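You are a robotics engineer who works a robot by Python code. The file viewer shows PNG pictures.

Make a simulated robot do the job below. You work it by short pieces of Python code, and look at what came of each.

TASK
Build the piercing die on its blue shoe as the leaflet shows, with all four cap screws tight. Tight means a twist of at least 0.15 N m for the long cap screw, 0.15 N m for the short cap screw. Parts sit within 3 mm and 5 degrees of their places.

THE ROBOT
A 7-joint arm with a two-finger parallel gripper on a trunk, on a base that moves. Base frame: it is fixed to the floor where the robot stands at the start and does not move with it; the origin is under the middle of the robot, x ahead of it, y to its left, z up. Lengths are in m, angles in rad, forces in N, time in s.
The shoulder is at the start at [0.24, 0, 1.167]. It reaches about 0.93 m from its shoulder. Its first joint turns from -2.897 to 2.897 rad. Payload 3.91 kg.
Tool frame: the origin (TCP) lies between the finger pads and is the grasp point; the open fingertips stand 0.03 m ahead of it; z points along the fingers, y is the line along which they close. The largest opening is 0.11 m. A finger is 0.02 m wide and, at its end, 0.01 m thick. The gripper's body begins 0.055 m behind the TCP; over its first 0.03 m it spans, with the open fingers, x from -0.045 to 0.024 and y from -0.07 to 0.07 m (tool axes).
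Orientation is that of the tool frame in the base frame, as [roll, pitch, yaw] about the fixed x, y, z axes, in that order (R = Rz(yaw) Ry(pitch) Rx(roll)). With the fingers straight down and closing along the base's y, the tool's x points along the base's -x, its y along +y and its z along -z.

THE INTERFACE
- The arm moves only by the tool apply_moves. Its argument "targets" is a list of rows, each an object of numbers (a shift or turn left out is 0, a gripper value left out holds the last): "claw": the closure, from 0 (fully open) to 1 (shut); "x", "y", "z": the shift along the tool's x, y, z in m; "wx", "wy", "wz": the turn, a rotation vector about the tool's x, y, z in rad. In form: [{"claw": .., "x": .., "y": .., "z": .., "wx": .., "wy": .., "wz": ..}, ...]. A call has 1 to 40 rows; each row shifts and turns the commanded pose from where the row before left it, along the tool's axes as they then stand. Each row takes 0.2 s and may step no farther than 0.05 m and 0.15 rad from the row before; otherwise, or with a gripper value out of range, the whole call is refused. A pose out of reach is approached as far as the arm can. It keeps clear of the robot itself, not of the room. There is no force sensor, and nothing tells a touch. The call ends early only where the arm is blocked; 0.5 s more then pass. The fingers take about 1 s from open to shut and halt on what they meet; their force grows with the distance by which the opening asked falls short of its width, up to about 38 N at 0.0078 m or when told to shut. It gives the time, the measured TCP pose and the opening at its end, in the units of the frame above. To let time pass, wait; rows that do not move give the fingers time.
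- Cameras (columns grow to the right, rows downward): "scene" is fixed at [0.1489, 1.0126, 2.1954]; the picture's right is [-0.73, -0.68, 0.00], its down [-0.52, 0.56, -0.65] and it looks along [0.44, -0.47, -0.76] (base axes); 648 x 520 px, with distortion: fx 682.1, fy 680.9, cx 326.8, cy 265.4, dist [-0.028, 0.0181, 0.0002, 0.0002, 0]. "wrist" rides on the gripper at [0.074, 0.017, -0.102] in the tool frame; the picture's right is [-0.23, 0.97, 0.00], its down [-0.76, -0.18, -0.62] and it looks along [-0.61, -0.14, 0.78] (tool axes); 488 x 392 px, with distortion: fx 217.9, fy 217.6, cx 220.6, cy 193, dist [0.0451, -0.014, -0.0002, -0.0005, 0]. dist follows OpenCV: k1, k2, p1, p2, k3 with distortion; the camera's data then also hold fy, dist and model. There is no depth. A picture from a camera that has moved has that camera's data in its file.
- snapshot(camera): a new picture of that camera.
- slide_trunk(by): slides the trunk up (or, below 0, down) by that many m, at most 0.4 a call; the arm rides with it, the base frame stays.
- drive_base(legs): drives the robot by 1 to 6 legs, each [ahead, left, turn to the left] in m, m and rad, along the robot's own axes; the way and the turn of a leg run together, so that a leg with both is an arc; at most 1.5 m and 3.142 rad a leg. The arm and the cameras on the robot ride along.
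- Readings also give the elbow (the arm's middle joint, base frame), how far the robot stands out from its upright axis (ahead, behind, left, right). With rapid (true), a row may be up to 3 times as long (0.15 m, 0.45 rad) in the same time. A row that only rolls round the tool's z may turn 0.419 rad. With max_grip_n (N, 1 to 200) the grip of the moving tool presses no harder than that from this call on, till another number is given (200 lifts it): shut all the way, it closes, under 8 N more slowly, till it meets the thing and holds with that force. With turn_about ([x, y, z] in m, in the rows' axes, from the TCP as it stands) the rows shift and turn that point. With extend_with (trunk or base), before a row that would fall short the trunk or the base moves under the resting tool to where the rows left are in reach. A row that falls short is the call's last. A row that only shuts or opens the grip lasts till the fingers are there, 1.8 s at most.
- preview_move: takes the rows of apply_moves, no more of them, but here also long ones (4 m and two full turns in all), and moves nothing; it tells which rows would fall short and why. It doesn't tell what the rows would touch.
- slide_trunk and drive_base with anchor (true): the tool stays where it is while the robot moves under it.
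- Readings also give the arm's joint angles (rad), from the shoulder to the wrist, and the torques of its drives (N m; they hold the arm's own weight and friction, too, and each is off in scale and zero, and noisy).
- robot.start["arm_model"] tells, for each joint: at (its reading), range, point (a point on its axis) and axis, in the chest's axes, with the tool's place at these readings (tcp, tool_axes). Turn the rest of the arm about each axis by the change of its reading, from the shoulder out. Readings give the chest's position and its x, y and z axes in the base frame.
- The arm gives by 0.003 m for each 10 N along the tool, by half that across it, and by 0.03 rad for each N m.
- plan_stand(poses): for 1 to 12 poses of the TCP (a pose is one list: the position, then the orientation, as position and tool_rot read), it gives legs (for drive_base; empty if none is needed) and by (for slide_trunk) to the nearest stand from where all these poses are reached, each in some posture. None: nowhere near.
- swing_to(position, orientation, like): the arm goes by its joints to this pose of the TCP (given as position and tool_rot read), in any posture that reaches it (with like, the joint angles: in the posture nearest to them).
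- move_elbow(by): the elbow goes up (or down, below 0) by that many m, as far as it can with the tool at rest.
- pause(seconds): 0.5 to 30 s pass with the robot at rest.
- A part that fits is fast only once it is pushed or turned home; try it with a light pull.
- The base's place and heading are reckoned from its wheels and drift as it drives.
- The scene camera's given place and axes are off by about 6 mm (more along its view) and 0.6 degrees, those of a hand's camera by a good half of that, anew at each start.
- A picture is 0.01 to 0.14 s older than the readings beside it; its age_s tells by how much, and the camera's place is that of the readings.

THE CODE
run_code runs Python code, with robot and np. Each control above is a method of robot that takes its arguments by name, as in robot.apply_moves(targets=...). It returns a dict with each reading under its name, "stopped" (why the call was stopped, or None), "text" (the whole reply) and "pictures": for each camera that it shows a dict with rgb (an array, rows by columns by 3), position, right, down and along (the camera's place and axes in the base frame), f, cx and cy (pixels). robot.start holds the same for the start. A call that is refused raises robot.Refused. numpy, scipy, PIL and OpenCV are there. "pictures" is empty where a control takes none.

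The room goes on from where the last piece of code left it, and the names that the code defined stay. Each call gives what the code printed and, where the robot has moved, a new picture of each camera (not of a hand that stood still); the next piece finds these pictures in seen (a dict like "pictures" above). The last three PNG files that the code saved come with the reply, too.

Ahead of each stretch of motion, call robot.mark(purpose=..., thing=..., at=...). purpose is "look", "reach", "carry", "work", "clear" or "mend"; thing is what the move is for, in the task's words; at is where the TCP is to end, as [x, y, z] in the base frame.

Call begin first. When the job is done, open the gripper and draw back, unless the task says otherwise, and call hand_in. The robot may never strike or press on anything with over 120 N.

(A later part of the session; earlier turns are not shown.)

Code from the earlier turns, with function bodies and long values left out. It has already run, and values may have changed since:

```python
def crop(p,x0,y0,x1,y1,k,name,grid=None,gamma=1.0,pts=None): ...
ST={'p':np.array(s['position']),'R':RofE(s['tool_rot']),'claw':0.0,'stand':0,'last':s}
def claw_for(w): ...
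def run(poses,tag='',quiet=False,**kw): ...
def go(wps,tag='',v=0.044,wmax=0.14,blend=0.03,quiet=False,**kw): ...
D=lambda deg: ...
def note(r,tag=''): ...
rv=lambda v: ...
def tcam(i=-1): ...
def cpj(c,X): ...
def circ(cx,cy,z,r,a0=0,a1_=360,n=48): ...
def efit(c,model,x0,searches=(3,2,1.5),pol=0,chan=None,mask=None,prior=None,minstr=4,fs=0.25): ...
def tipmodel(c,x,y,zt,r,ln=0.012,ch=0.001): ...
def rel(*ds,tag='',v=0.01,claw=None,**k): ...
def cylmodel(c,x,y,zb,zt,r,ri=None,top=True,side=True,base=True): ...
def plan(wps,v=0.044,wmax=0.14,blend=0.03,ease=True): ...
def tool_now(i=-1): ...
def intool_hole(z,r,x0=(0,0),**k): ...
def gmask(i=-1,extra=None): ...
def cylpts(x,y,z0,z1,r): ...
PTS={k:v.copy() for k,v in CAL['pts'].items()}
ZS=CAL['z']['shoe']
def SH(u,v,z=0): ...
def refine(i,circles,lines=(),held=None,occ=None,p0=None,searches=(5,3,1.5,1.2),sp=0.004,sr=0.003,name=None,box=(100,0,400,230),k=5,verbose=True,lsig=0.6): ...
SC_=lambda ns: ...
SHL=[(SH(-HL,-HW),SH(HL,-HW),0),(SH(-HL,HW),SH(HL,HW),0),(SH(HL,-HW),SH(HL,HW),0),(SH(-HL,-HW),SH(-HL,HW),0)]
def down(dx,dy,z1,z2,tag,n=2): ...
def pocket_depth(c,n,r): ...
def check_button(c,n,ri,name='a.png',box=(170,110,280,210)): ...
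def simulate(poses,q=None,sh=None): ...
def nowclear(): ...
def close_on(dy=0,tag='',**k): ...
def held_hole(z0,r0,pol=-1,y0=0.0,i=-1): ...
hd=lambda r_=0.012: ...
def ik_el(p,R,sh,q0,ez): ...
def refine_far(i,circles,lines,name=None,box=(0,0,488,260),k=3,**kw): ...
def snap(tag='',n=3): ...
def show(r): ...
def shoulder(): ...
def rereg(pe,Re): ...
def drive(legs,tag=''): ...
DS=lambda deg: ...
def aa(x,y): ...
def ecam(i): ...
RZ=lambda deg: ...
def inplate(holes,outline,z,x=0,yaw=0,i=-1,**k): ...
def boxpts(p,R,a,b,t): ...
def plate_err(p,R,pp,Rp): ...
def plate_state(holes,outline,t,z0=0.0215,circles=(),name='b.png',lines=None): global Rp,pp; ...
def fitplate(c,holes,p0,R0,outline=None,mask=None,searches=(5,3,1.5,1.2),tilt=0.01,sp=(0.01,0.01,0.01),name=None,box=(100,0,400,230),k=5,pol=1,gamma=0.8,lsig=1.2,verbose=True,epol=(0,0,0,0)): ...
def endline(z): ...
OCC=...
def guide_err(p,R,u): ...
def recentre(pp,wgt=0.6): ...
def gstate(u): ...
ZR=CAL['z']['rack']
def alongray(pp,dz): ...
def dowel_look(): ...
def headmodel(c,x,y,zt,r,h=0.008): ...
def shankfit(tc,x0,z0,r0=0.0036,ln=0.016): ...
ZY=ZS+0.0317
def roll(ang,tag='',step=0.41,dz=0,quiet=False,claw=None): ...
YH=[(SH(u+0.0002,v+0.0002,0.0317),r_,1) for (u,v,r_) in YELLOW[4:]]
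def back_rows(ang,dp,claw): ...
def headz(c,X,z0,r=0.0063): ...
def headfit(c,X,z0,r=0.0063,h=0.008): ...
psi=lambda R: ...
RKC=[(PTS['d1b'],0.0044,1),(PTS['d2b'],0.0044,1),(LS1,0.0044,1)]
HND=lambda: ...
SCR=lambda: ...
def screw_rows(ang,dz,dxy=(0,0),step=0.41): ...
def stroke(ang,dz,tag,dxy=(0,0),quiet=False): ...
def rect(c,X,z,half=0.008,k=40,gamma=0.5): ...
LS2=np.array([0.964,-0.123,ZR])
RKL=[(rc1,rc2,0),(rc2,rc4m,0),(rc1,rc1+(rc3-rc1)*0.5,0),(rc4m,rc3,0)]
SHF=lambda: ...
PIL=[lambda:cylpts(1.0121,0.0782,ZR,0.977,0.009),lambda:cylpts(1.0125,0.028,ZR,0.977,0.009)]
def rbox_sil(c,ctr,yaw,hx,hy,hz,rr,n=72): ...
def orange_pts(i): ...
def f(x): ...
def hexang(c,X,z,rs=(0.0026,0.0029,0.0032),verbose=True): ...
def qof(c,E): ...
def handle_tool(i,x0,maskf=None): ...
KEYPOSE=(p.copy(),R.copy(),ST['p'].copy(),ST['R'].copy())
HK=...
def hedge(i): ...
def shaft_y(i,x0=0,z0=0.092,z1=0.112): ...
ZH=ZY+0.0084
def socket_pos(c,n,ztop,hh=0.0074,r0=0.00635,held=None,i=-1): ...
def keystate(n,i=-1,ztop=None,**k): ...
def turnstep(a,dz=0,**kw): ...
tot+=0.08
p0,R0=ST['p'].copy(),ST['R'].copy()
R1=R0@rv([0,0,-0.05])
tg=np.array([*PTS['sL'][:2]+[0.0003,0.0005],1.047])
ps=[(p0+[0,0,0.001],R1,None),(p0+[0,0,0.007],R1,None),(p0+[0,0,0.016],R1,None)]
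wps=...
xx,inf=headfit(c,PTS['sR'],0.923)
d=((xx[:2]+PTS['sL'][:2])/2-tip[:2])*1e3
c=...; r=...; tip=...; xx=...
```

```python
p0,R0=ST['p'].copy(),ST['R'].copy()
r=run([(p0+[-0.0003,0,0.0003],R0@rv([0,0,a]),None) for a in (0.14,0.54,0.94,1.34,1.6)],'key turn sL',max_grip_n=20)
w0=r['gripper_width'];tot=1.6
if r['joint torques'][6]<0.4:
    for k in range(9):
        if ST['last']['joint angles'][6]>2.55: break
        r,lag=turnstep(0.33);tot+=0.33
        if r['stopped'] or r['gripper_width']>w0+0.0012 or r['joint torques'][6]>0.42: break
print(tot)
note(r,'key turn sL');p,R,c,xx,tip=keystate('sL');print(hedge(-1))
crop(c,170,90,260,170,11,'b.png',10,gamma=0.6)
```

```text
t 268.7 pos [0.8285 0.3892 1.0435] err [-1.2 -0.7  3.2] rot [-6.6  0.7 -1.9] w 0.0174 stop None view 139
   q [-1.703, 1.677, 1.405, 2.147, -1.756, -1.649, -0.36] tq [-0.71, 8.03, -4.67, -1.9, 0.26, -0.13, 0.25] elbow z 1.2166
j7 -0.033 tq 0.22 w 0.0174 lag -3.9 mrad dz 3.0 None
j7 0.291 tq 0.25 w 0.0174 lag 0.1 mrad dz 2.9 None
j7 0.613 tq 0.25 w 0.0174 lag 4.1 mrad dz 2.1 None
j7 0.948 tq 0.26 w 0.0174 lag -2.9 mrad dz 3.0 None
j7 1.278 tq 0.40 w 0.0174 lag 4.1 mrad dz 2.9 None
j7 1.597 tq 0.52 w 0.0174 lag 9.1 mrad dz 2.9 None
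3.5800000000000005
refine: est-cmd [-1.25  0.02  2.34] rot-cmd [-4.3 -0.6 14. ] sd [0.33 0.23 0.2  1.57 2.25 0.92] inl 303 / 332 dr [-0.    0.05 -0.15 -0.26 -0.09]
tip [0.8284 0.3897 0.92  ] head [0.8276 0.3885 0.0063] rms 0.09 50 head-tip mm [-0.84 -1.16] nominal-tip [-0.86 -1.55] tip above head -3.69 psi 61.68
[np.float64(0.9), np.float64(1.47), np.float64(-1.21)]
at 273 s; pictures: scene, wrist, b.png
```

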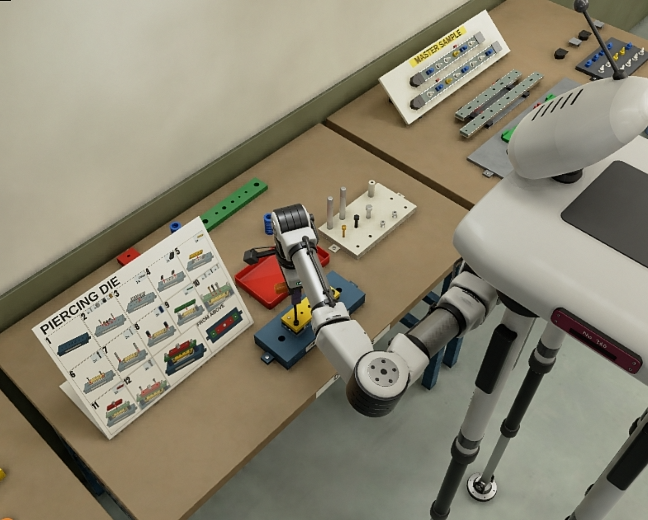

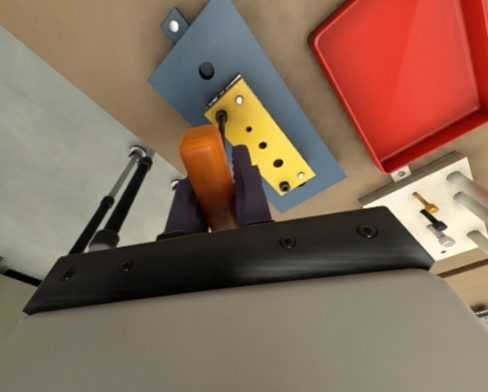

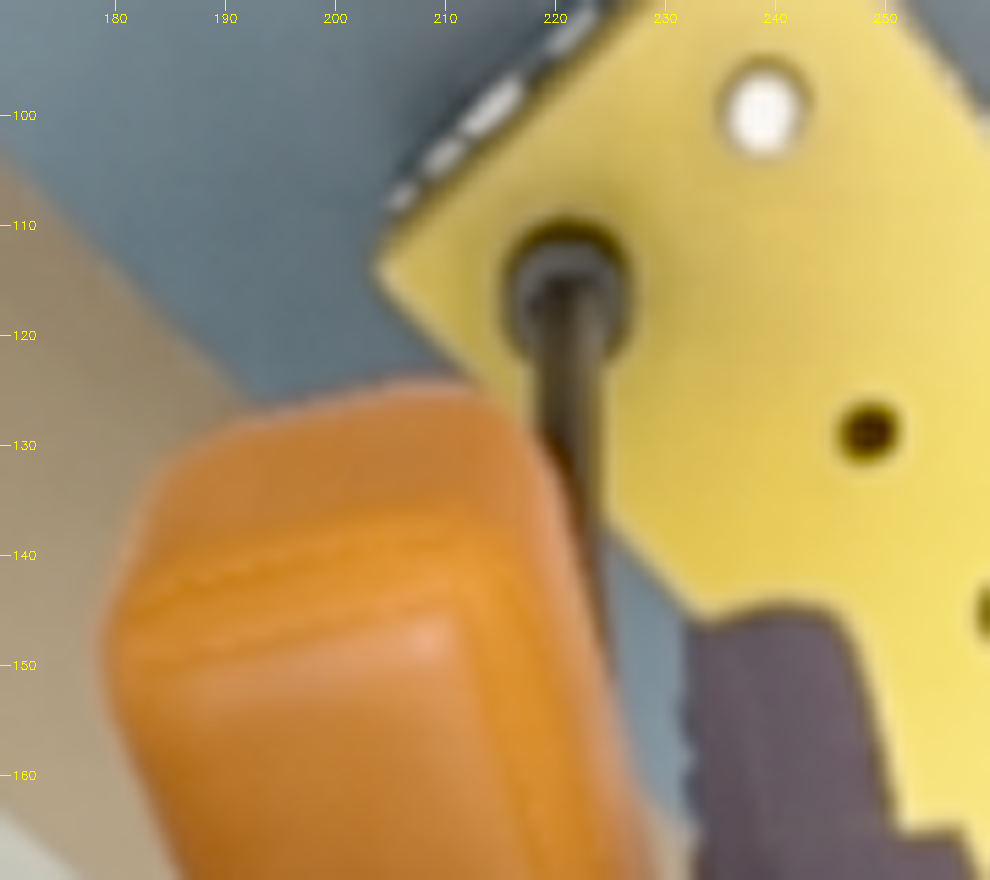

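```python
r,lag=turnstep(0.15);tot+=0.15
note(r,'key nip sL');p,R,c,xx,tip=keystate('sL')
tk=R.T@(np.array([*((xx[:2]+PTS['sL'][:2])/2),tip[2]])-p);print('tip in tool now',tk)
robot.mark(purpose="carry",thing="hex key",at=[1.0139,-0.0925,0.978])
p0,R0=ST['p'].copy(),ST['R'].copy();R1=R0@rv([0,0,-0.05])
ps=[(p0+[0,0,0.001],R1,None),(p0+[0,0,0.007],R1,None),(p0+[0,0,0.02],R1,None)]
r=run(ps,'key out',max_grip_n=200)
tg=np.array([1.0126,-0.0925,0.917+0.1226+0.006])
wps=[(np.array([0.84,0.34,1.075]),D(psi(R1)+5),None),(np.array([0.93,0.06,1.08]),D(80),None),(tg+[-0.008,0.012,0.025],D(90.6),None),(tg+[0,0,0.012],D(90.6),None),(tg,D(90.6),None)]
r=go(wps,'key over holder')
snap('k',8)
p,R,c=refine(-1,RKC+[(LS2,0.0044,1)],RKL,occ=[SHF]+PIL,held=HK);print(p)
print(hedge(-1),shaft_y(-1,z0=0.085,z1=0.104))
print('bore in tool',R.T@(np.array([1.0138,-0.0923,0.917])-p))
crop(c,205,92,240,127,26,'b.png',5,gamma=0.7)
```

```text
j7 1.742 tq 0.65 w 0.0178 lag 12.1 mrad dz 3.6 None
refine: est-cmd [-1.41 -0.04  2.36] rot-cmd [-4.4 -2.6 23. ] sd [0.37 0.22 0.19 1.48 2.49 0.88] inl 327 / 356 dr [-0.16  0.03 -0.12 -0.22 -0.14]
tip [0.8286 0.3896 0.92  ] head [0.8276 0.3885 0.0063] rms 0.09 50 head-tip mm [-0.97 -1.1 ] nominal-tip [-0.99 -1.49] tip above head -3.66 psi 53.61
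tip in tool now [-0.0014 -0.0002  0.1226]
t 274.2 pos [0.8291 0.3897 1.0609] err [-0.6 -0.2  0.6] rot [-2.6 -0.2  1.1] w 0.017 stop None view 142
   q [-1.686, 1.627, 1.328, 2.138, -1.749, -1.744, 1.705] tq [-0.02, 8.15, -5.18, -2.25, 0.07, -0.19, 0.17] elbow z 1.1965
t 277.4 pos [ 1.0147 -0.0934  1.0483] err [ 2.1 -0.9  2.7] rot [-3.   1.6  0.4] w 0.017 stop None view 143
   q [-0.302, 1.82, 1.62, 1.503, -1.827, -1.538, 0.368] tq [-0.72, 12.21, -5.81, -2.7, 0.29, -0.1, 0.3] elbow z 1.2553
refine: est-cmd [ 2.97 -0.77  3.89] rot-cmd [-1.7  2.   5.8] sd [0.58 0.84 0.7  3.23 2.97 2.63] inl 129 / 129 dr [ 0.    0.   -0.38  0.  ]
[ 1.0156 -0.0933  1.0495]
[np.float64(0.17), np.float64(1.54), np.float64(-0.96)] (array([-0.0001,  0.003 ]), 0.09908953319752398, 21)
bore in tool [ 0.0012 -0.0015  0.1325]
at 277 s; pictures: scene, wrist, b.png
```

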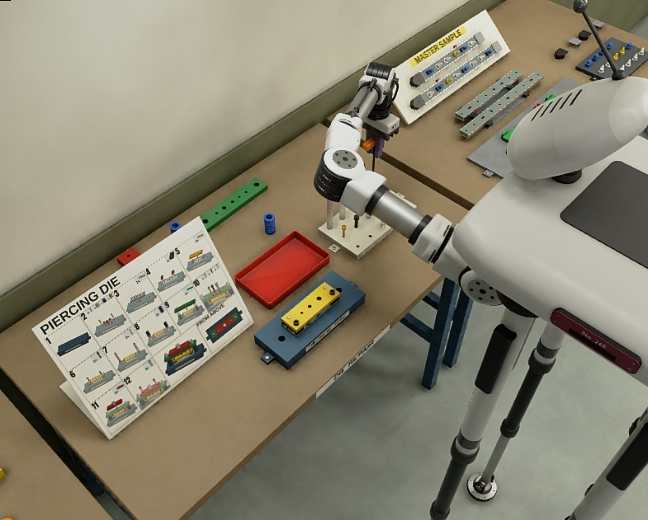

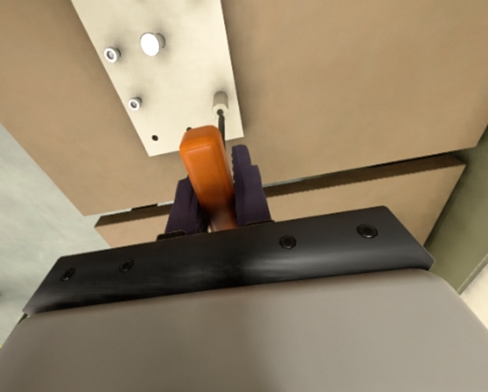

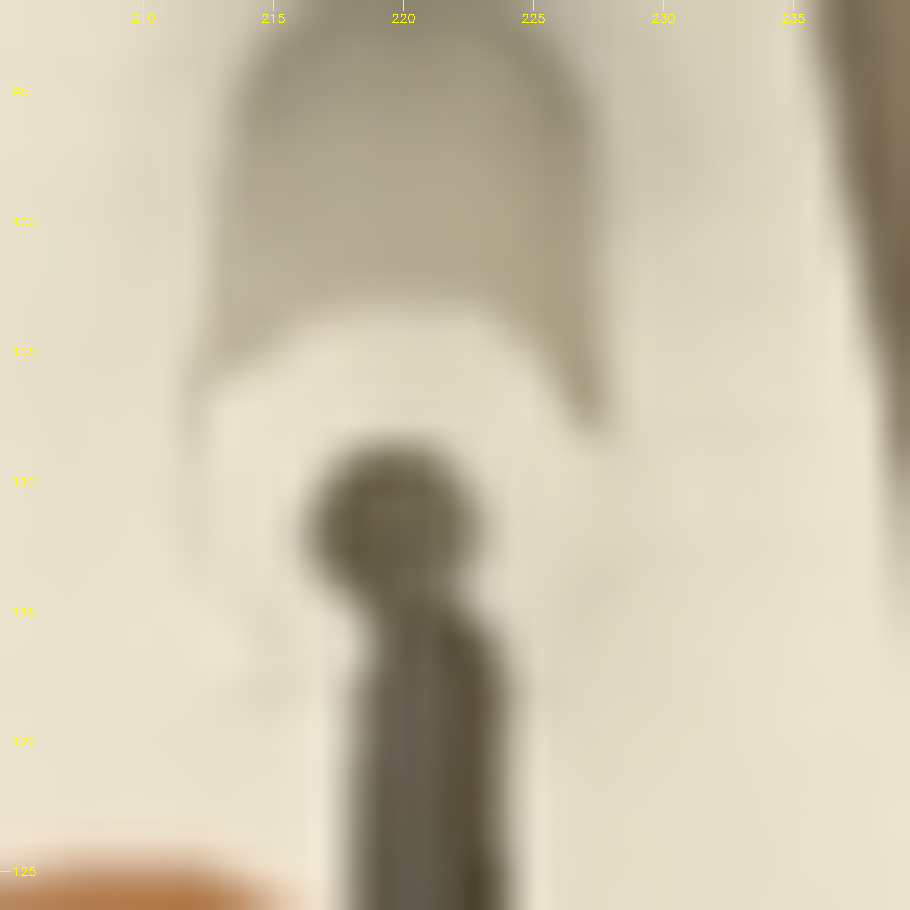

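```python
tipK=np.array([-0.0014,-0.0002,0.1226]);tc=tcam()
zb=p[2]-0.917-0.0005
xb,inf=efit(tc,lambda y:circ(y[0],y[1],zb,y[2],-110,140,36),[0.0012,-0.0015,0.0038],searches=(2,1.5),pol=-1);print('bore',xb,inf['rms'],inf['n'])
d=R@np.array([xb[0]-tipK[0],xb[1]-tipK[1],0])*1e3;print(d)
r=down(d[0],d[1],5,7.5,'key at bore',n=1)
snap('k',6);p,R,c=refine(-1,RKC+[(LS2,0.0044,1)],RKL,occ=[SHF]+PIL,held=HK);tc=tcam();zb=p[2]-0.917-0.0005
xb,inf=efit(tc,lambda y:circ(y[0],y[1],zb,y[2],-75,105,30),[-0.0014,-0.0002,0.0038],searches=(2,1.5),pol=-1,prior=lambda y:[(y[2]-xb[2])*2e4]);print('bore',xb,zb,inf['rms'],inf['n'])
crop(c,205,92,240,127,26,'b.png',5,gamma=0.7)
```

```text
bore [ 0.0008 -0.0015  0.0034] 0.03866674226587342 36
[-1.2943  2.1875 -0.0011]
t 278.1 pos [ 1.012  -0.0913  1.0436] err [ 0.7 -1.   5.5] rot [-5.  -1.6  0.4] w 0.017 stop None view 145
   q [-0.312, 1.812, 1.621, 1.524, -1.813, -1.527, 0.36] tq [-0.59, 10.19, -4.3, -1.67, -0.06, -0.17, 0.18] elbow z 1.2505
refine: est-cmd [ 2.23 -1.4   5.26] rot-cmd [-3.7 -1.3  4.5] sd [0.56 0.81 0.67 3.2  2.95 2.6 ] inl 127 / 128 dr [ 0.    0.   -0.32  0.  ]
bore [-0.0005  0.0003  0.0034] 0.12586322127831945 0.04014841073911602 30
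at 278 s; pictures: scene, wrist, b.png
```

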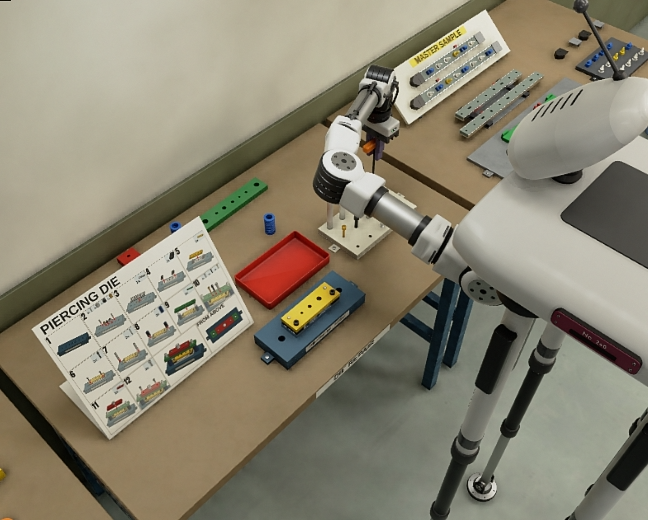

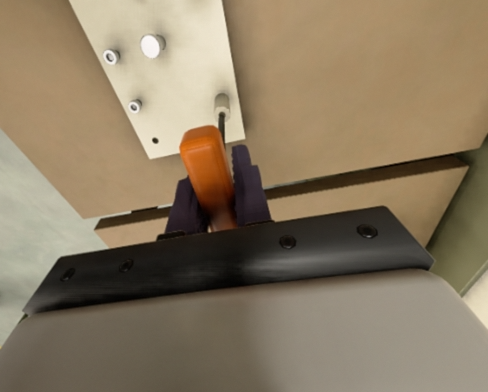

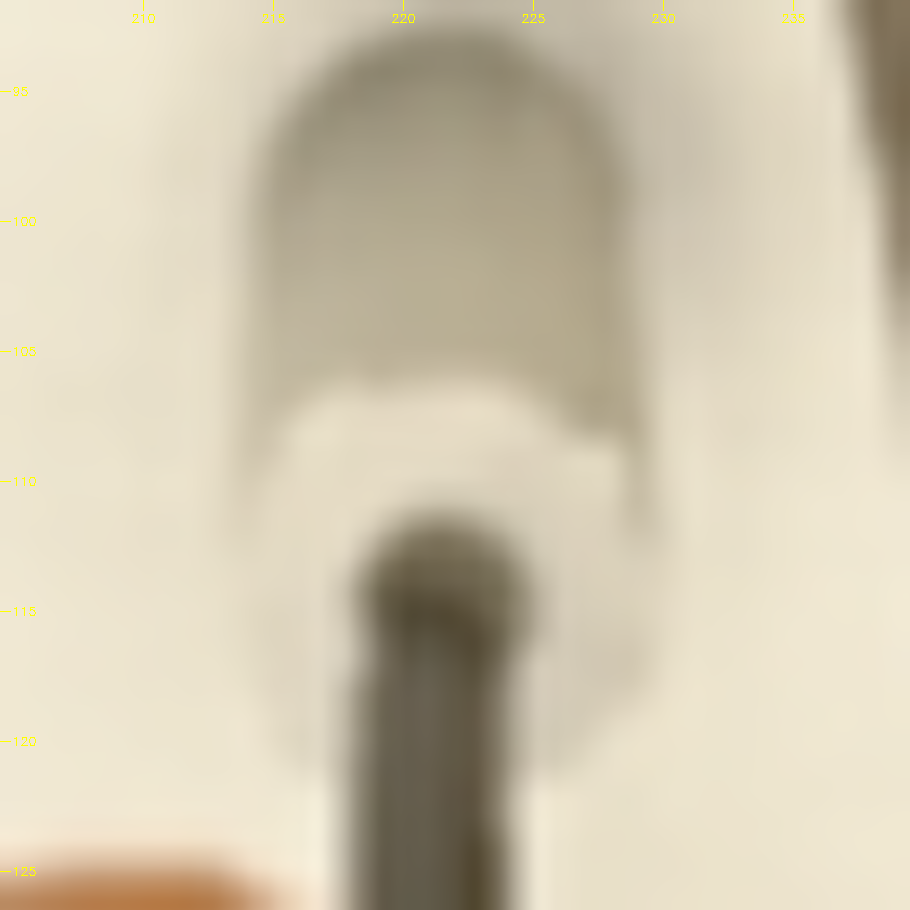

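```python
robot.mark(purpose="mend",thing="hex key",at=[1.0139,-0.0925,1.03])
tipK=np.array([-0.002,-0.0002,0.126])
d=R@np.array([0.0017,0.0006,0]);p0=ST['p'].copy()
r=run([(p0+[0,0,0.0045],ST['R'],None),(p0+d+[0,0,0.0045],ST['R'],None)],'key at bore2')
snap('k',6);p,R,c=refine(-1,RKC+[(LS2,0.0044,1)],RKL,occ=[SHF]+PIL,held=HK);tc=tcam();zb=p[2]-0.917-0.0005
xb,inf=efit(tc,lambda y:circ(y[0],y[1],zb,y[2],-75,105,30),[-0.0014,-0.0002,0.0034],searches=(2,1.5),pol=-1,prior=lambda y:[(y[2]-0.0034)*2e4]);print('bore',xb,zb,inf['rms'],inf['n'])
crop(c,205,92,240,127,26,'b.png',5,gamma=0.7)
```

```text
t 278.9 pos [ 1.0116 -0.0881  1.0443] err [-0.3  0.5  1.7] rot [-5.   3.5 -0.6] w 0.017 stop None view 147
   q [-0.318, 1.812, 1.618, 1.524, -1.819, -1.534, 0.363] tq [-0.13, 11.41, -5.8, -2.3, 0.2, -0.12, 0.22] elbow z 1.2529
refine: est-cmd [ 2.13 -0.34  1.53] rot-cmd [-3.8  3.7  4.2] sd [0.57 0.84 0.67 3.18 2.97 2.77] inl 123 / 124 dr [ 0.    0.   -0.25  0.  ]
bore [-0.0031  0.0003  0.0034] 0.12662436375543912 0.25860837448594887 30
at 279 s; pictures: scene, wrist, b.png
```

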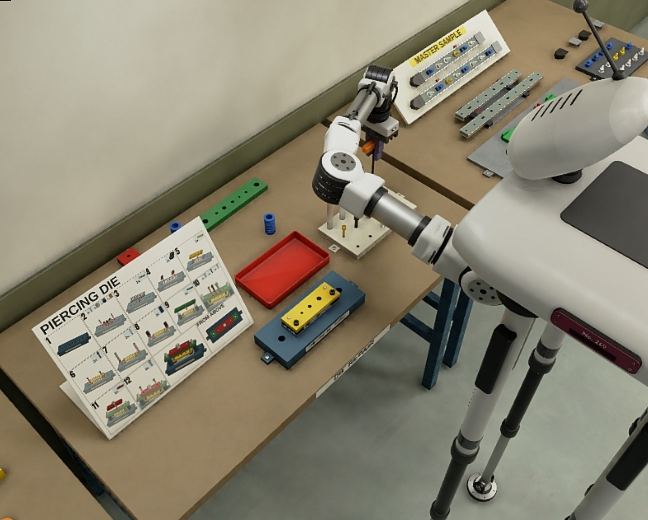

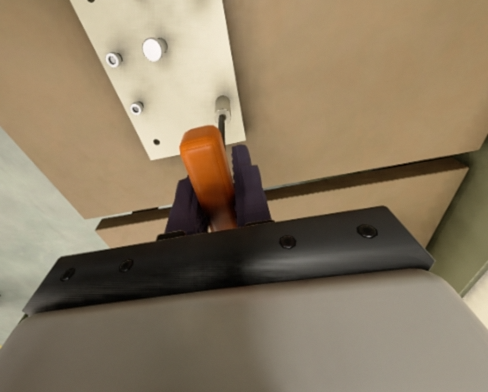

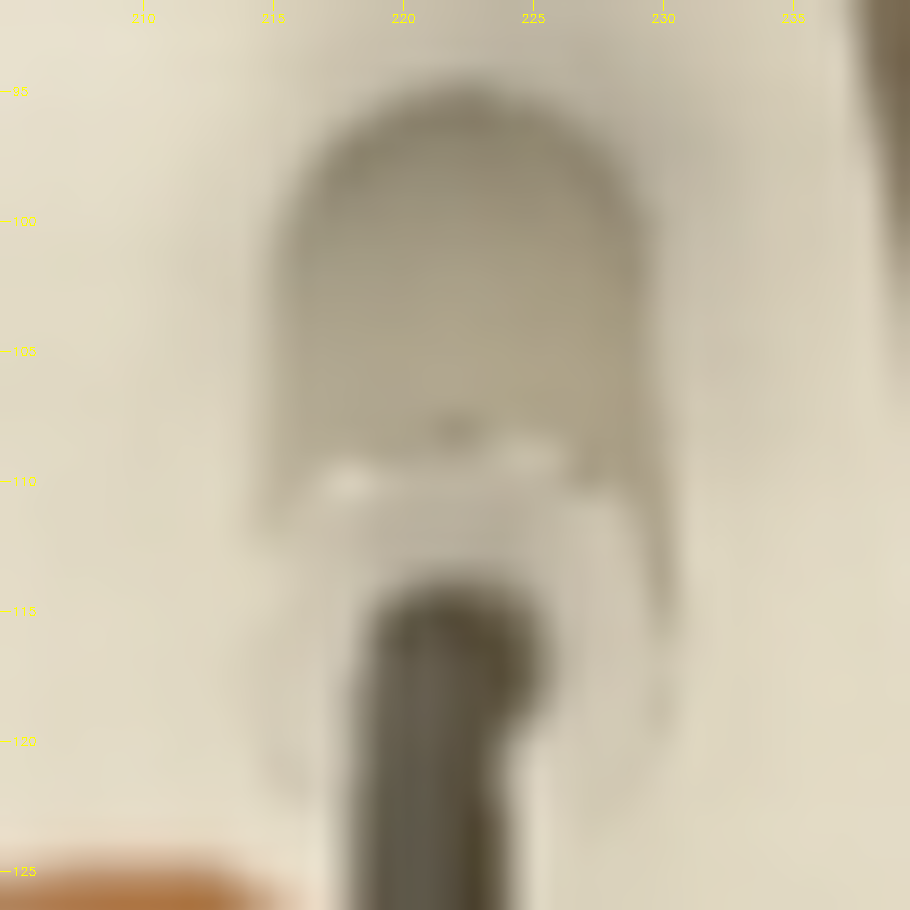

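```python
d=R@np.array([-0.0005,0.0014,0])*1e3;p0=ST['p'].copy()
r=run([(p0+[d[0]*1e-3,d[1]*1e-3,0.0005],ST['R'],None),(p0+[d[0]*1e-3,d[1]*1e-3,0],ST['R'],None),(p0+[d[0]*1e-3,d[1]*1e-3,-0.003],ST['R'],None),(p0+[d[0]*1e-3,d[1]*1e-3,-0.006],ST['R'],None)],'key in bore')
p,R,c=refine(-1,RKC+[(LS2,0.0044,1)],RKL,occ=[SHF]+PIL,held=HK);print(p)
crop(c,205,92,240,127,26,'b.png',5,gamma=0.7)
```

```text
t 280.0 pos [ 1.0135 -0.0886  1.0389] err [0.2 0.5 2.3] rot [-5.   1.5 -0.6] w 0.017 stop None view 149
   q [-0.316, 1.801, 1.623, 1.524, -1.806, -1.527, 0.363] tq [-0.37, 11.87, -5.49, -2.53, 0.22, -0.19, 0.22] elbow z 1.2494
refine: est-cmd [ 1.45 -0.45  1.56] rot-cmd [-4.   1.9  4.5] sd [0.55 0.81 0.66 3.09 2.99 2.74] inl 122 / 124 dr [ 0.    0.   -0.33  0.  ]
[ 1.0147 -0.0895  1.0382]
at 280 s; pictures: scene, wrist, b.png
```

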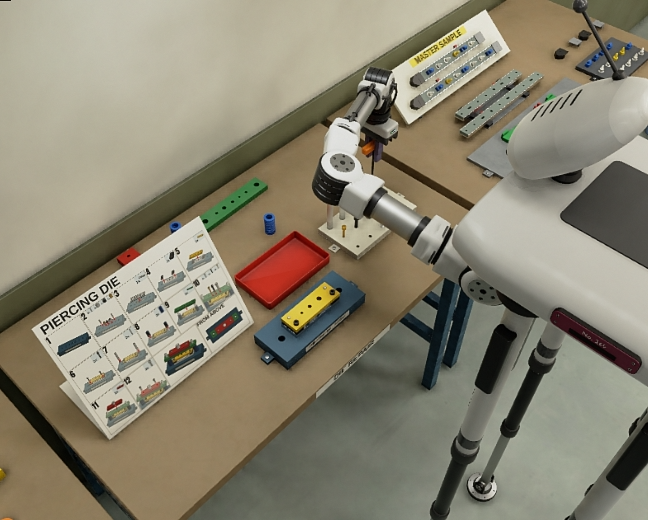

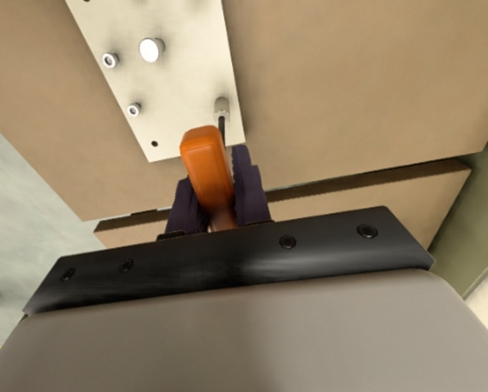

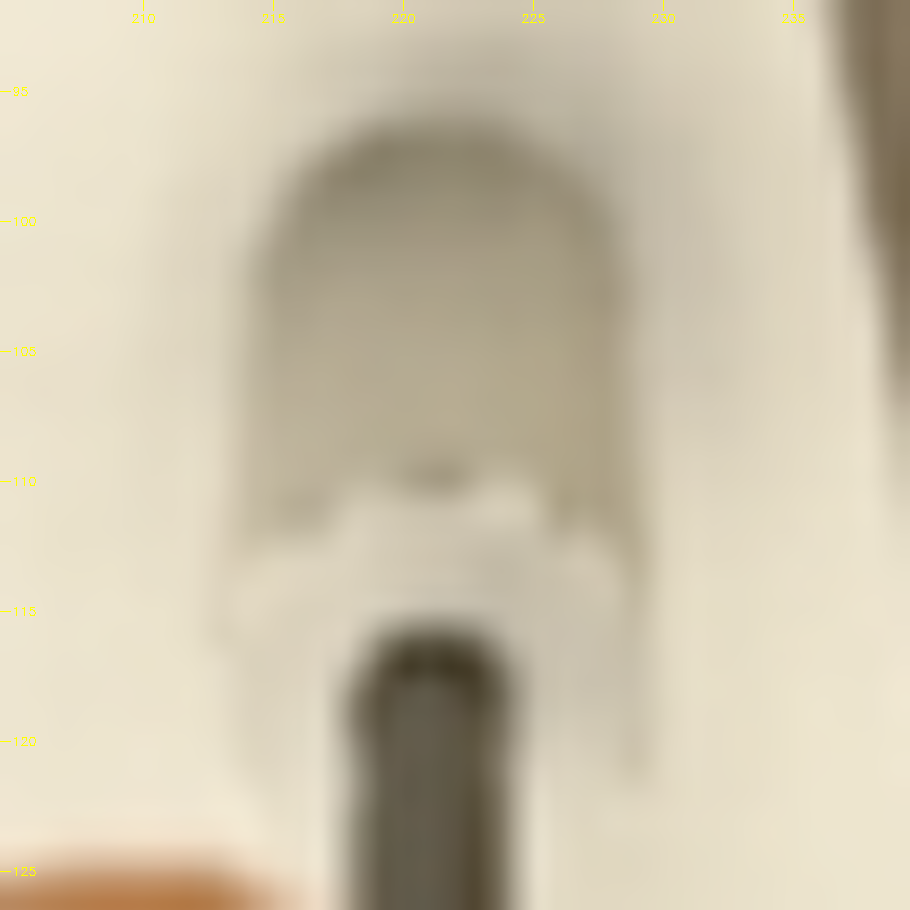

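```python
robot.mark(purpose="carry",thing="hex key",at=[1.0139,-0.0925,0.978])
p0=ST['p'].copy();pe=KEYPOSE[2]+[0.0003,0.0003,0.0005]
r=run([(p0+(pe-p0)*t,ST['R'],None) for t in (0.15,0.42,0.7,0.9,1.0)],'key home')
p,R,c=refine(-1,RKC+[(LS2,0.0044,1)],RKL,occ=[HND,SHF]+PIL,held=HK);print(p,KEYPOSE[0])
if abs(p[2]-KEYPOSE[0][2])<0.003:
    robot.mark(purpose="clear",thing="hex key",at=[1.0139,-0.0925,1.045])
    p0=ST['p'].copy()
    r=run([(p0,ST['R'],claw_for(0.038))]+[(p0+[0,0,z],ST['R'],None) for z in (0.012,0.042)],'key left')
    print(hedge(-1));h=handle_tool(-1,[0,0,0.027,0],gmask(-1))
```

```text
t 281.5 pos [ 1.0131 -0.0908  0.9797] err [0.  1.6 2.7] rot [7.  0.7 0.4] w 0.017 stop None view 150
   q [-0.3, 1.728, 1.696, 1.538, -1.73, -1.457, 0.342] tq [0.93, 11.55, -6.24, -1.94, -0.43, 0.13, 0.25] elbow z 1.2217
refine: est-cmd [1.07 0.27 2.17] rot-cmd [8.7 1.2 4.7] sd [0.39 0.75 0.54 3.42 3.02 2.75] inl 117 / 118 dr [-0.    0.   -0.19  0.  ]
[ 1.0141 -0.0921  0.9792] [ 1.0147 -0.092   0.9776]
t 283.1 pos [ 1.0139 -0.0911  1.0225] err [0.8 1.3 3.5] rot [ 3.   1.6 -1.6] w 0.0383 stop None view 151
   q [-0.304, 1.785, 1.653, 1.524, -1.791, -1.504, 0.356] tq [-0.11, 11.6, -5.53, -2.21, 0.08, -0.23, 0.2] elbow z 1.2445
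numpy/_core/fromnumeric.py:3860: RuntimeWarning: Mean of empty slice.
  return _methods._mean(a, axis=axis, dtype=dtype,
numpy/_core/_methods.py:144: RuntimeWarning: invalid value encountered in scalar divide
  ret = ret.dtype.type(ret / rcount)
[np.float64(2.72), np.float64(nan), np.float64(-1.67)]
handle in tool [-0.0001 -0.0008  0.0292  0.0043] med 0.28 297
at 283 s; pictures: scene, wrist
```

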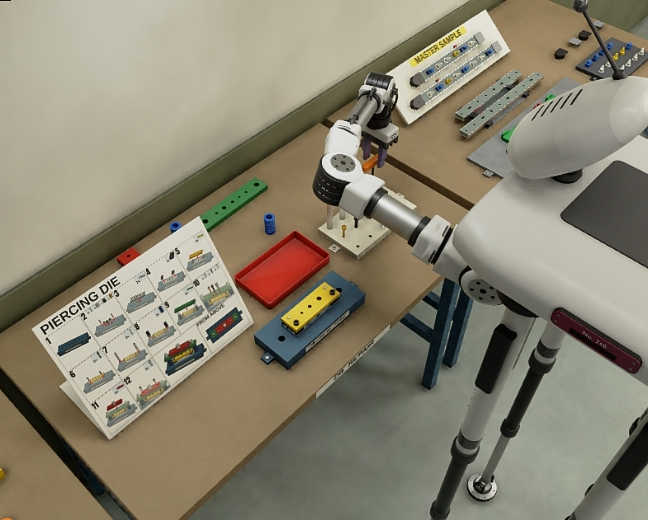

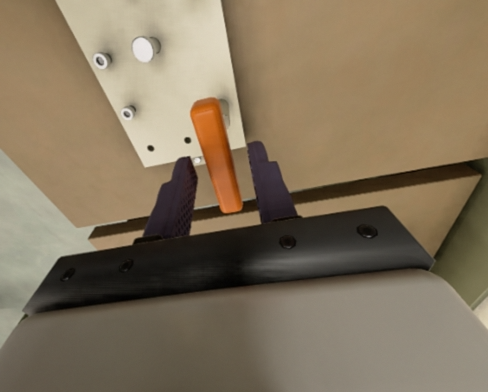

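```python
robot.mark(purpose="reach",thing="guide pillar",at=[1.0125,0.028,0.972])
r=go([(np.array([1.0125,-0.05,1.03]),None,None),(np.array([1.0112,0.0275,1.02]),None,None)],'pil2 hover')
p,R,c=refine(-1,RKC+[(LS2,0.0044,1)],RKL,occ=[HND,SHF]+PIL,name='a.png',box=(0,0,488,260),k=3);print(p)
for X in ((1.0125,0.028),(1.0121,0.0782)):
    xx,inf=efit(c,lambda y:circ(y[0],y[1],0.977,y[2]),[*X,0.0075],searches=(4,2,1.5));print('top',xx,inf['rms'],inf['n'])
    xx,inf=efit(c,lambda y:cylmodel(c,y[0],y[1],ZR,0.976,y[2]),[*X,0.008],searches=(3,2,1.5));print('cyl',xx,inf['rms'],inf['n'],inf['N'])
crop(c,150,0,300,200,5,'b.png',10,gamma=1.0)
```

```text
t 284.4 pos [1.0091 0.0268 1.0216] err [-2.1 -0.7  1.6] rot [ 3.   0.6 -1.6] w 0.0383 stop None view 152
   q [-0.606, 1.799, 1.623, 1.716, -1.791, -1.489, 0.466] tq [0.33, 10.71, -5.55, -3.22, 0.14, -0.23, 0.21] elbow z 1.2503
refine: est-cmd [-0.   -1.52  3.88] rot-cmd [4.2 0.2 2.9] sd [0.48 0.39 0.37 2.1  2.85 1.14] inl 240 / 260 dr [-0.04 -0.12  0.   -0.53]
[1.0112 0.026  1.0239]
top [1.0132 0.0274 0.0064] 0.09844692255635419 48
code20:4: RuntimeWarning: invalid value encountered in arccos
  o=np.array(c['position']);d=np.array([o[0]-x,o[1]-y]);L=np.linalg.norm(d);a=np.arctan2(d[1],d[0]);b=np.arccos(min(r/L,1))
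cyl [1.0135 0.0287 0.008 ] 0.2499002865263241 42 52
top [1.0127 0.0778 0.0064] 0.1438944369669537 48
cyl [1.0135 0.0788 0.0078] 0.24258836062394126 38 52
at 284 s; pictures: scene, wrist, a.png, b.png
```

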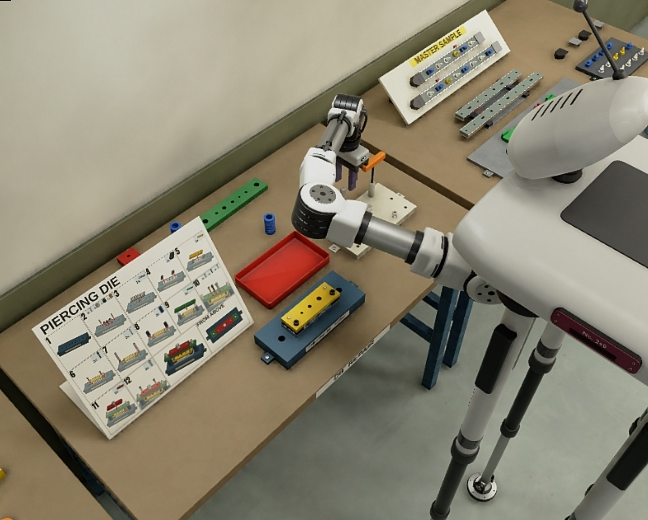

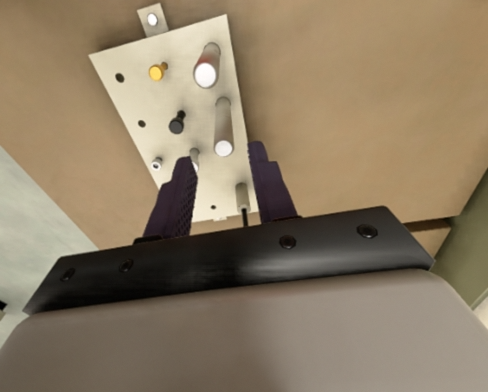

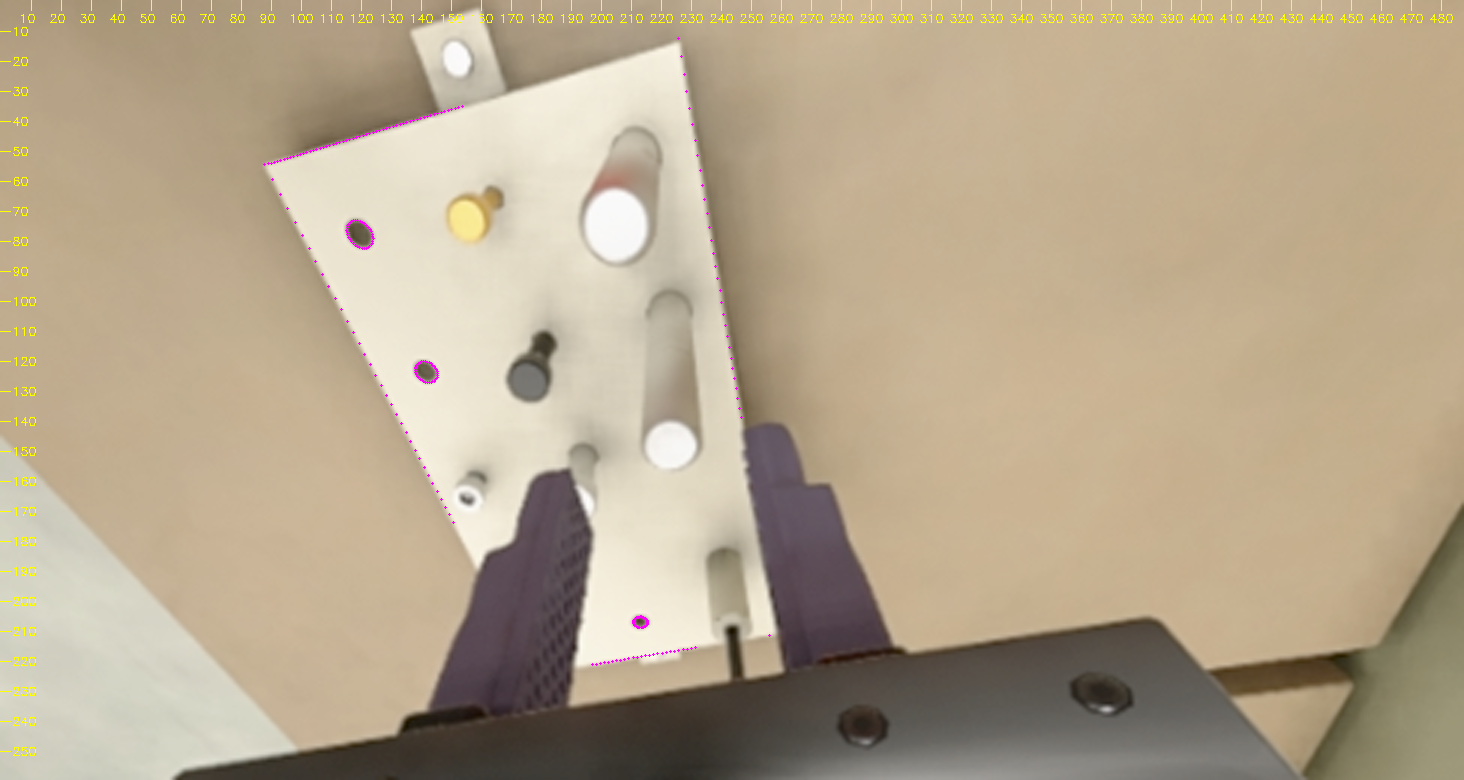

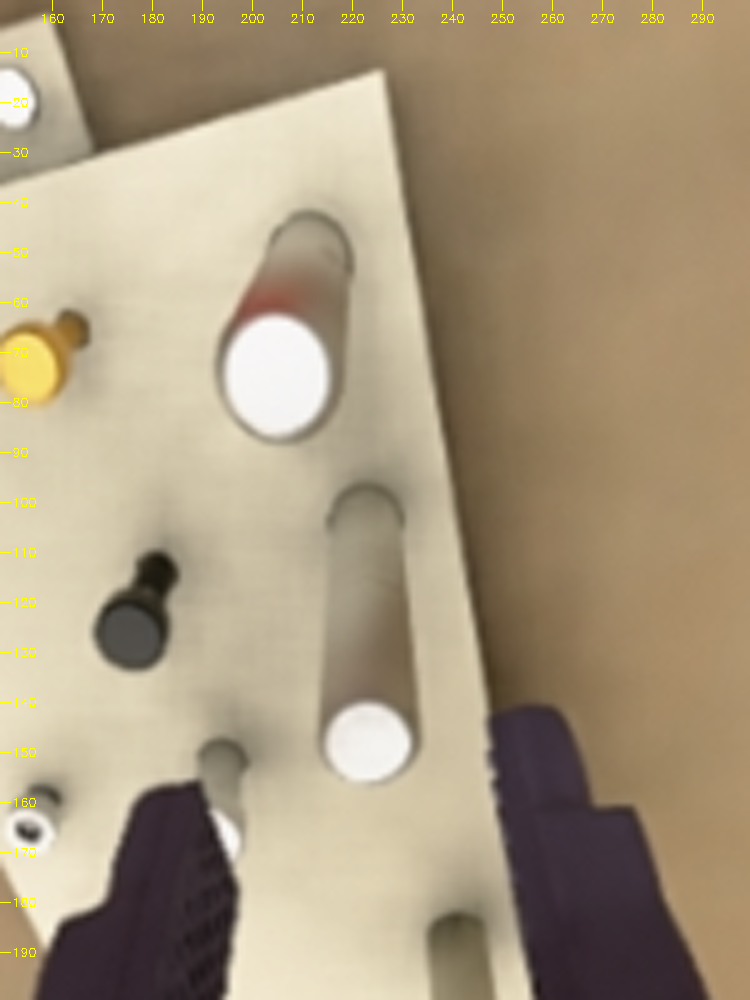

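```python
a=np.degrees(np.arctan2(c['position'][1]-0.028,c['position'][0]-1.013))
xb,inf=efit(c,lambda y:circ(y[0],y[1],ZR,y[2],a-90,a+90,30),[1.0133,0.0285,0.0086],searches=(2,1.5),pol=1);print('base',xb,inf['rms'],inf['n'])
xb1,inf=efit(c,lambda y:circ(y[0],y[1],ZR,y[2],-10,160,30),[1.0133,0.0785,0.0086],searches=(2,1.5),pol=1);print('base1',xb1,inf['rms'],inf['n'])
r=down(2.0,2.1,20,49,'pil2 grasp',n=2)
p,R,c=refine(-1,RKC+[(LS2,0.0044,1)],RKL,occ=[HND,SHF]+PIL);print(p)
tc=tcam();zt=p[2]-0.978
xx,inf=efit(tc,lambda y:circ(y[0],y[1],zt,y[2]),[0,0,0.0064],searches=(5,2,1.5),pol=1);print('top in tool',xx,zt,inf['rms'],inf['n'])
xb,inf=efit(tc,lambda y:circ(y[0],y[1],p[2]-ZR,y[2],-70,100,30),[0,0,0.0086],searches=(2,1.5),pol=-1);print('base in tool',xb,inf['rms'],inf['n'])
crop(c,150,60,300,230,6,'b.png',10,gamma=1.0)
```

```text
base [1.0131 0.0275 0.009 ] 0.09740153218975839 30
base1 [1.0126 0.0778 0.009 ] 0.14198139739946347 30
t 285.5 pos [1.013  0.0305 0.9741] err [-0.2  0.9  3.1] rot [ 3.   1.6 -1.6] w 0.0383 stop None view 153
   q [-0.6, 1.738, 1.695, 1.717, -1.719, -1.428, 0.464] tq [-0.78, 11.51, -5.92, -1.61, 0.12, -0.15, 0.2] elbow z 1.2234
refine: est-cmd [1.52 0.96 2.85] rot-cmd [ 4.   1.8 10.8] sd [0.34 0.44 0.4  2.82 2.94 2.12] inl 174 / 200 dr [-0.01 -0.09  0.    0.  ]
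[1.0147 0.0306 0.9738]
top in tool [-0.0015 -0.0013  0.0063] -0.004150559528794617 0.12172583796530648 45
base in tool [-0.0026 -0.0013  0.0089] 0.15572717637705938 29
at 286 s; pictures: scene, wrist, b.png
```

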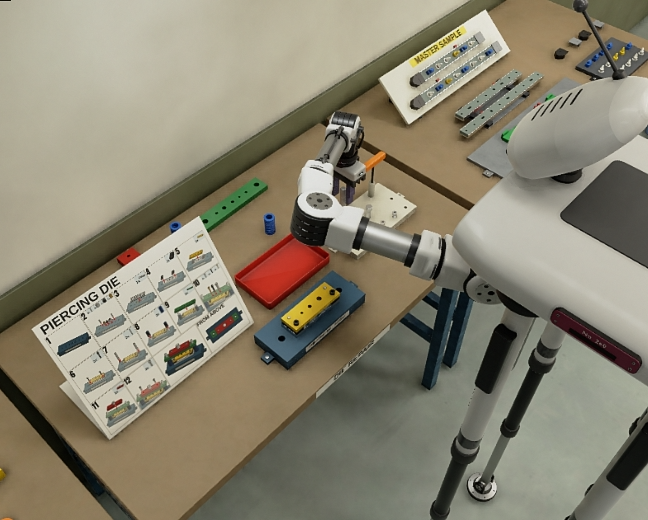

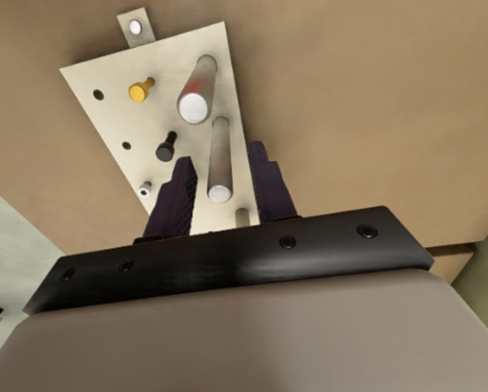

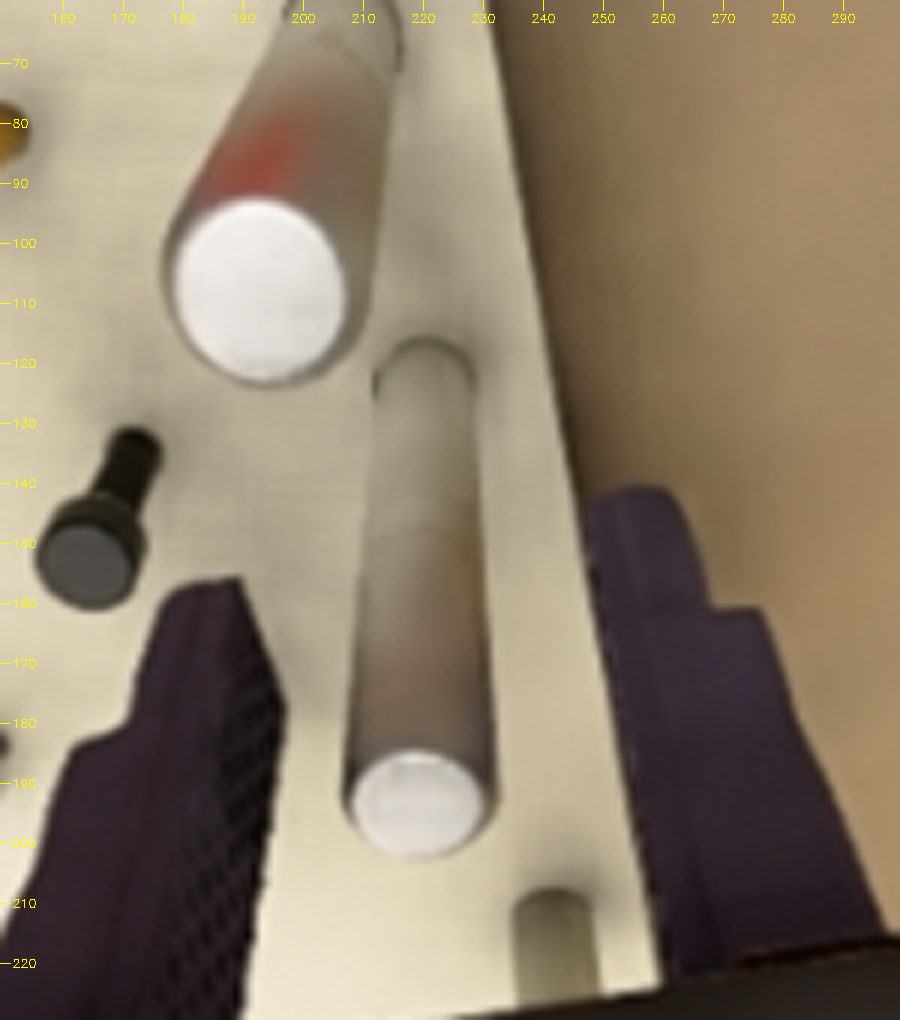

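```python
d=ST['R']@np.array([-0.0015,-0.0010,0]);pp=ST['p']+d
r=run([(pp,ST['R'],1.0),(pp,ST['R'],None)],'pil2 closed')
assert 0.012<r['gripper_width']<0.018
p,R,c=refine(-1,RKC+[(LS2,0.0044,1)],RKL,occ=[HND,SHF]+PIL);print(p)
tc=tcam();xb,inf=efit(tc,lambda y:circ(y[0],y[1],p[2]-ZR,y[2],-70,100,30),[0,0,0.0089],searches=(2,1.5),pol=-1);print('base in tool',xb,inf['rms'],inf['n'],'vertical',R.T@[0,0,-1])
xx,inf=efit(tc,lambda y:circ(y[0],y[1],p[2]-0.977,y[2]),[0,0,0.0064],searches=(5,2,1.5),pol=1);print('top in tool',xx,inf['rms'],inf['n'])
robot.mark(purpose="carry",thing="guide pillar",at=[0.8394,0.4253,0.985])
r=go([(pp+[0,0,0.012],None,None),(pp+[0,0,0.045],None,None)],'pil2 lifted',v=0.025)
tc=tcam();xx,inf=efit(tc,lambda y:circ(y[0],y[1],p[2]-0.977,y[2]),[0,0,0.0064],searches=(5,2,1.5),pol=1);print('top in tool',xx,inf['rms'],inf['n'])
crop(tc,180,80,260,210,8,'b.png',10,gamma=1.2)
```

```text
t 286.6 pos [1.0108 0.0276 0.9725] err [-1.4 -0.5  1.5] rot [ 3.   1.6 -1.6] w 0.0156 stop None view 154
   q [-0.595, 1.737, 1.695, 1.719, -1.717, -1.428, 0.457] tq [-0.48, 11.0, -5.61, -1.88, 0.09, -0.22, 0.25] elbow z 1.2232
refine: est-cmd [1.52 0.3  2.75] rot-cmd [ 2.9  1.8 10.5] sd [0.34 0.42 0.39 2.65 2.94 2.02] inl 191 / 200 dr [-0.02 -0.12  0.    0.  ]
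[1.0137 0.0284 0.9738]
base in tool [ 0.     -0.0001  0.0087] 0.1611484655201144 30 vertical [-0.003   0.0018  1.    ]
top in tool [ 0.0001 -0.0005  0.0064] 0.1642166269544315 43
t 287.3 pos [1.0123 0.0283 1.0173] err [0.1 0.2 1.3] rot [ 4.   1.6 -1.6] w 0.0155 stop None view 155
   q [-0.604, 1.792, 1.632, 1.71, -1.784, -1.485, 0.471] tq [-0.33, 11.6, -5.99, -2.26, 0.0, -0.18, 0.2] elbow z 1.2469
top in tool [ 0.0002 -0.0006  0.0065] 0.18207132227499218 43
at 287 s; pictures: scene, wrist, b.png
```

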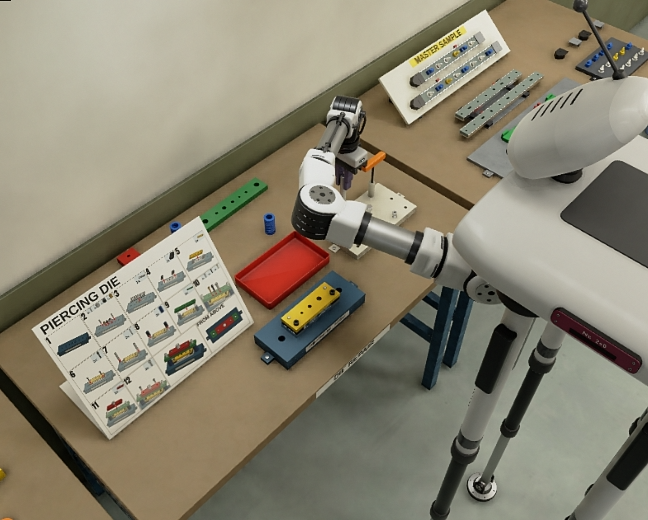

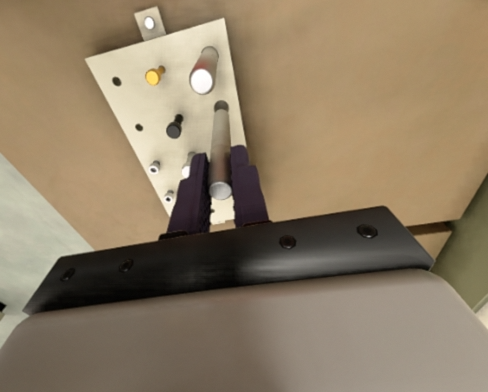

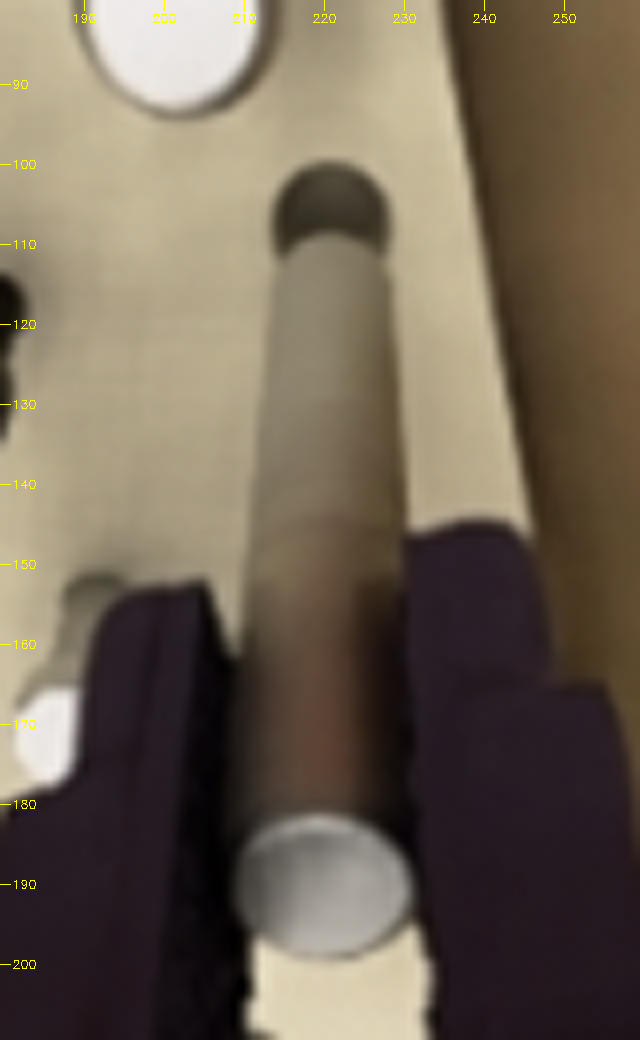

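```python
tg=np.array([*PTS['pL'][:2],ZS+0.122+0.003])
wps=[(pp+[-0.003,0,0.085],None,None),(np.array([0.95,0.07,1.07]),None,None),(np.array([0.86,0.36,1.07]),DS(90),None),(tg+[0.002,-0.003,0.055],DS(90),None),(tg,DS(90),None)]
q=simulate(plan(wps))
r=go(wps,'pil2 hover pL')
HP=[cylpts(0,0,-0.003,0.123,0.0085)]
p,R,c=refine(-1,YH+SC_(['pR']),SHL,held=HP,occ=OCC,name='a.png',box=(100,0,400,230),k=4);print(p)
tc=tcam()
xx,inf=efit(tc,lambda y:tipmodel(tc,0.0,y[0],y[1],y[2],0.03,0.001),[0,0.122,0.008],searches=(3,1.5,1));print('tip',xx,inf['rms'],inf['n'],inf['N'])
crop(tc,195,85,250,140,16,'b.png',5,gamma=0.8,pts=cpj(c,circ(*PTS['pL'],0.0086)[0]))
```

```text
sim q [-1.71  1.67  1.51  2.07 -1.69 -1.57  1.21] elbow [0.49  0.519 1.208] min clear [0.288 0.257 0.228 0.208 0.133 0.162] err 0.0
t 290.4 pos [0.839  0.4249 1.0107] err [-0.3 -0.4  2.1] rot [3.  1.6 1.3] w 0.0155 stop None view 156
   q [-1.71, 1.679, 1.504, 2.068, -1.695, -1.581, 1.199] tq [-0.37, 9.9, -6.11, -1.96, 0.01, -0.16, 0.18] elbow z 1.209
refine: est-cmd [ 0.86 -0.72  1.47] rot-cmd [2.9 1.7 3.2] sd [0.45 0.4  0.82 2.97 2.97 2.28] inl 115 / 118 dr [0. 0. 0. 0.]
[0.8402 0.4246 1.0101]
tip [-0.0007  0.1282  0.0084] 0.1718876132215409 30 38
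at 290 s; pictures: scene, wrist, a.png, b.png
```

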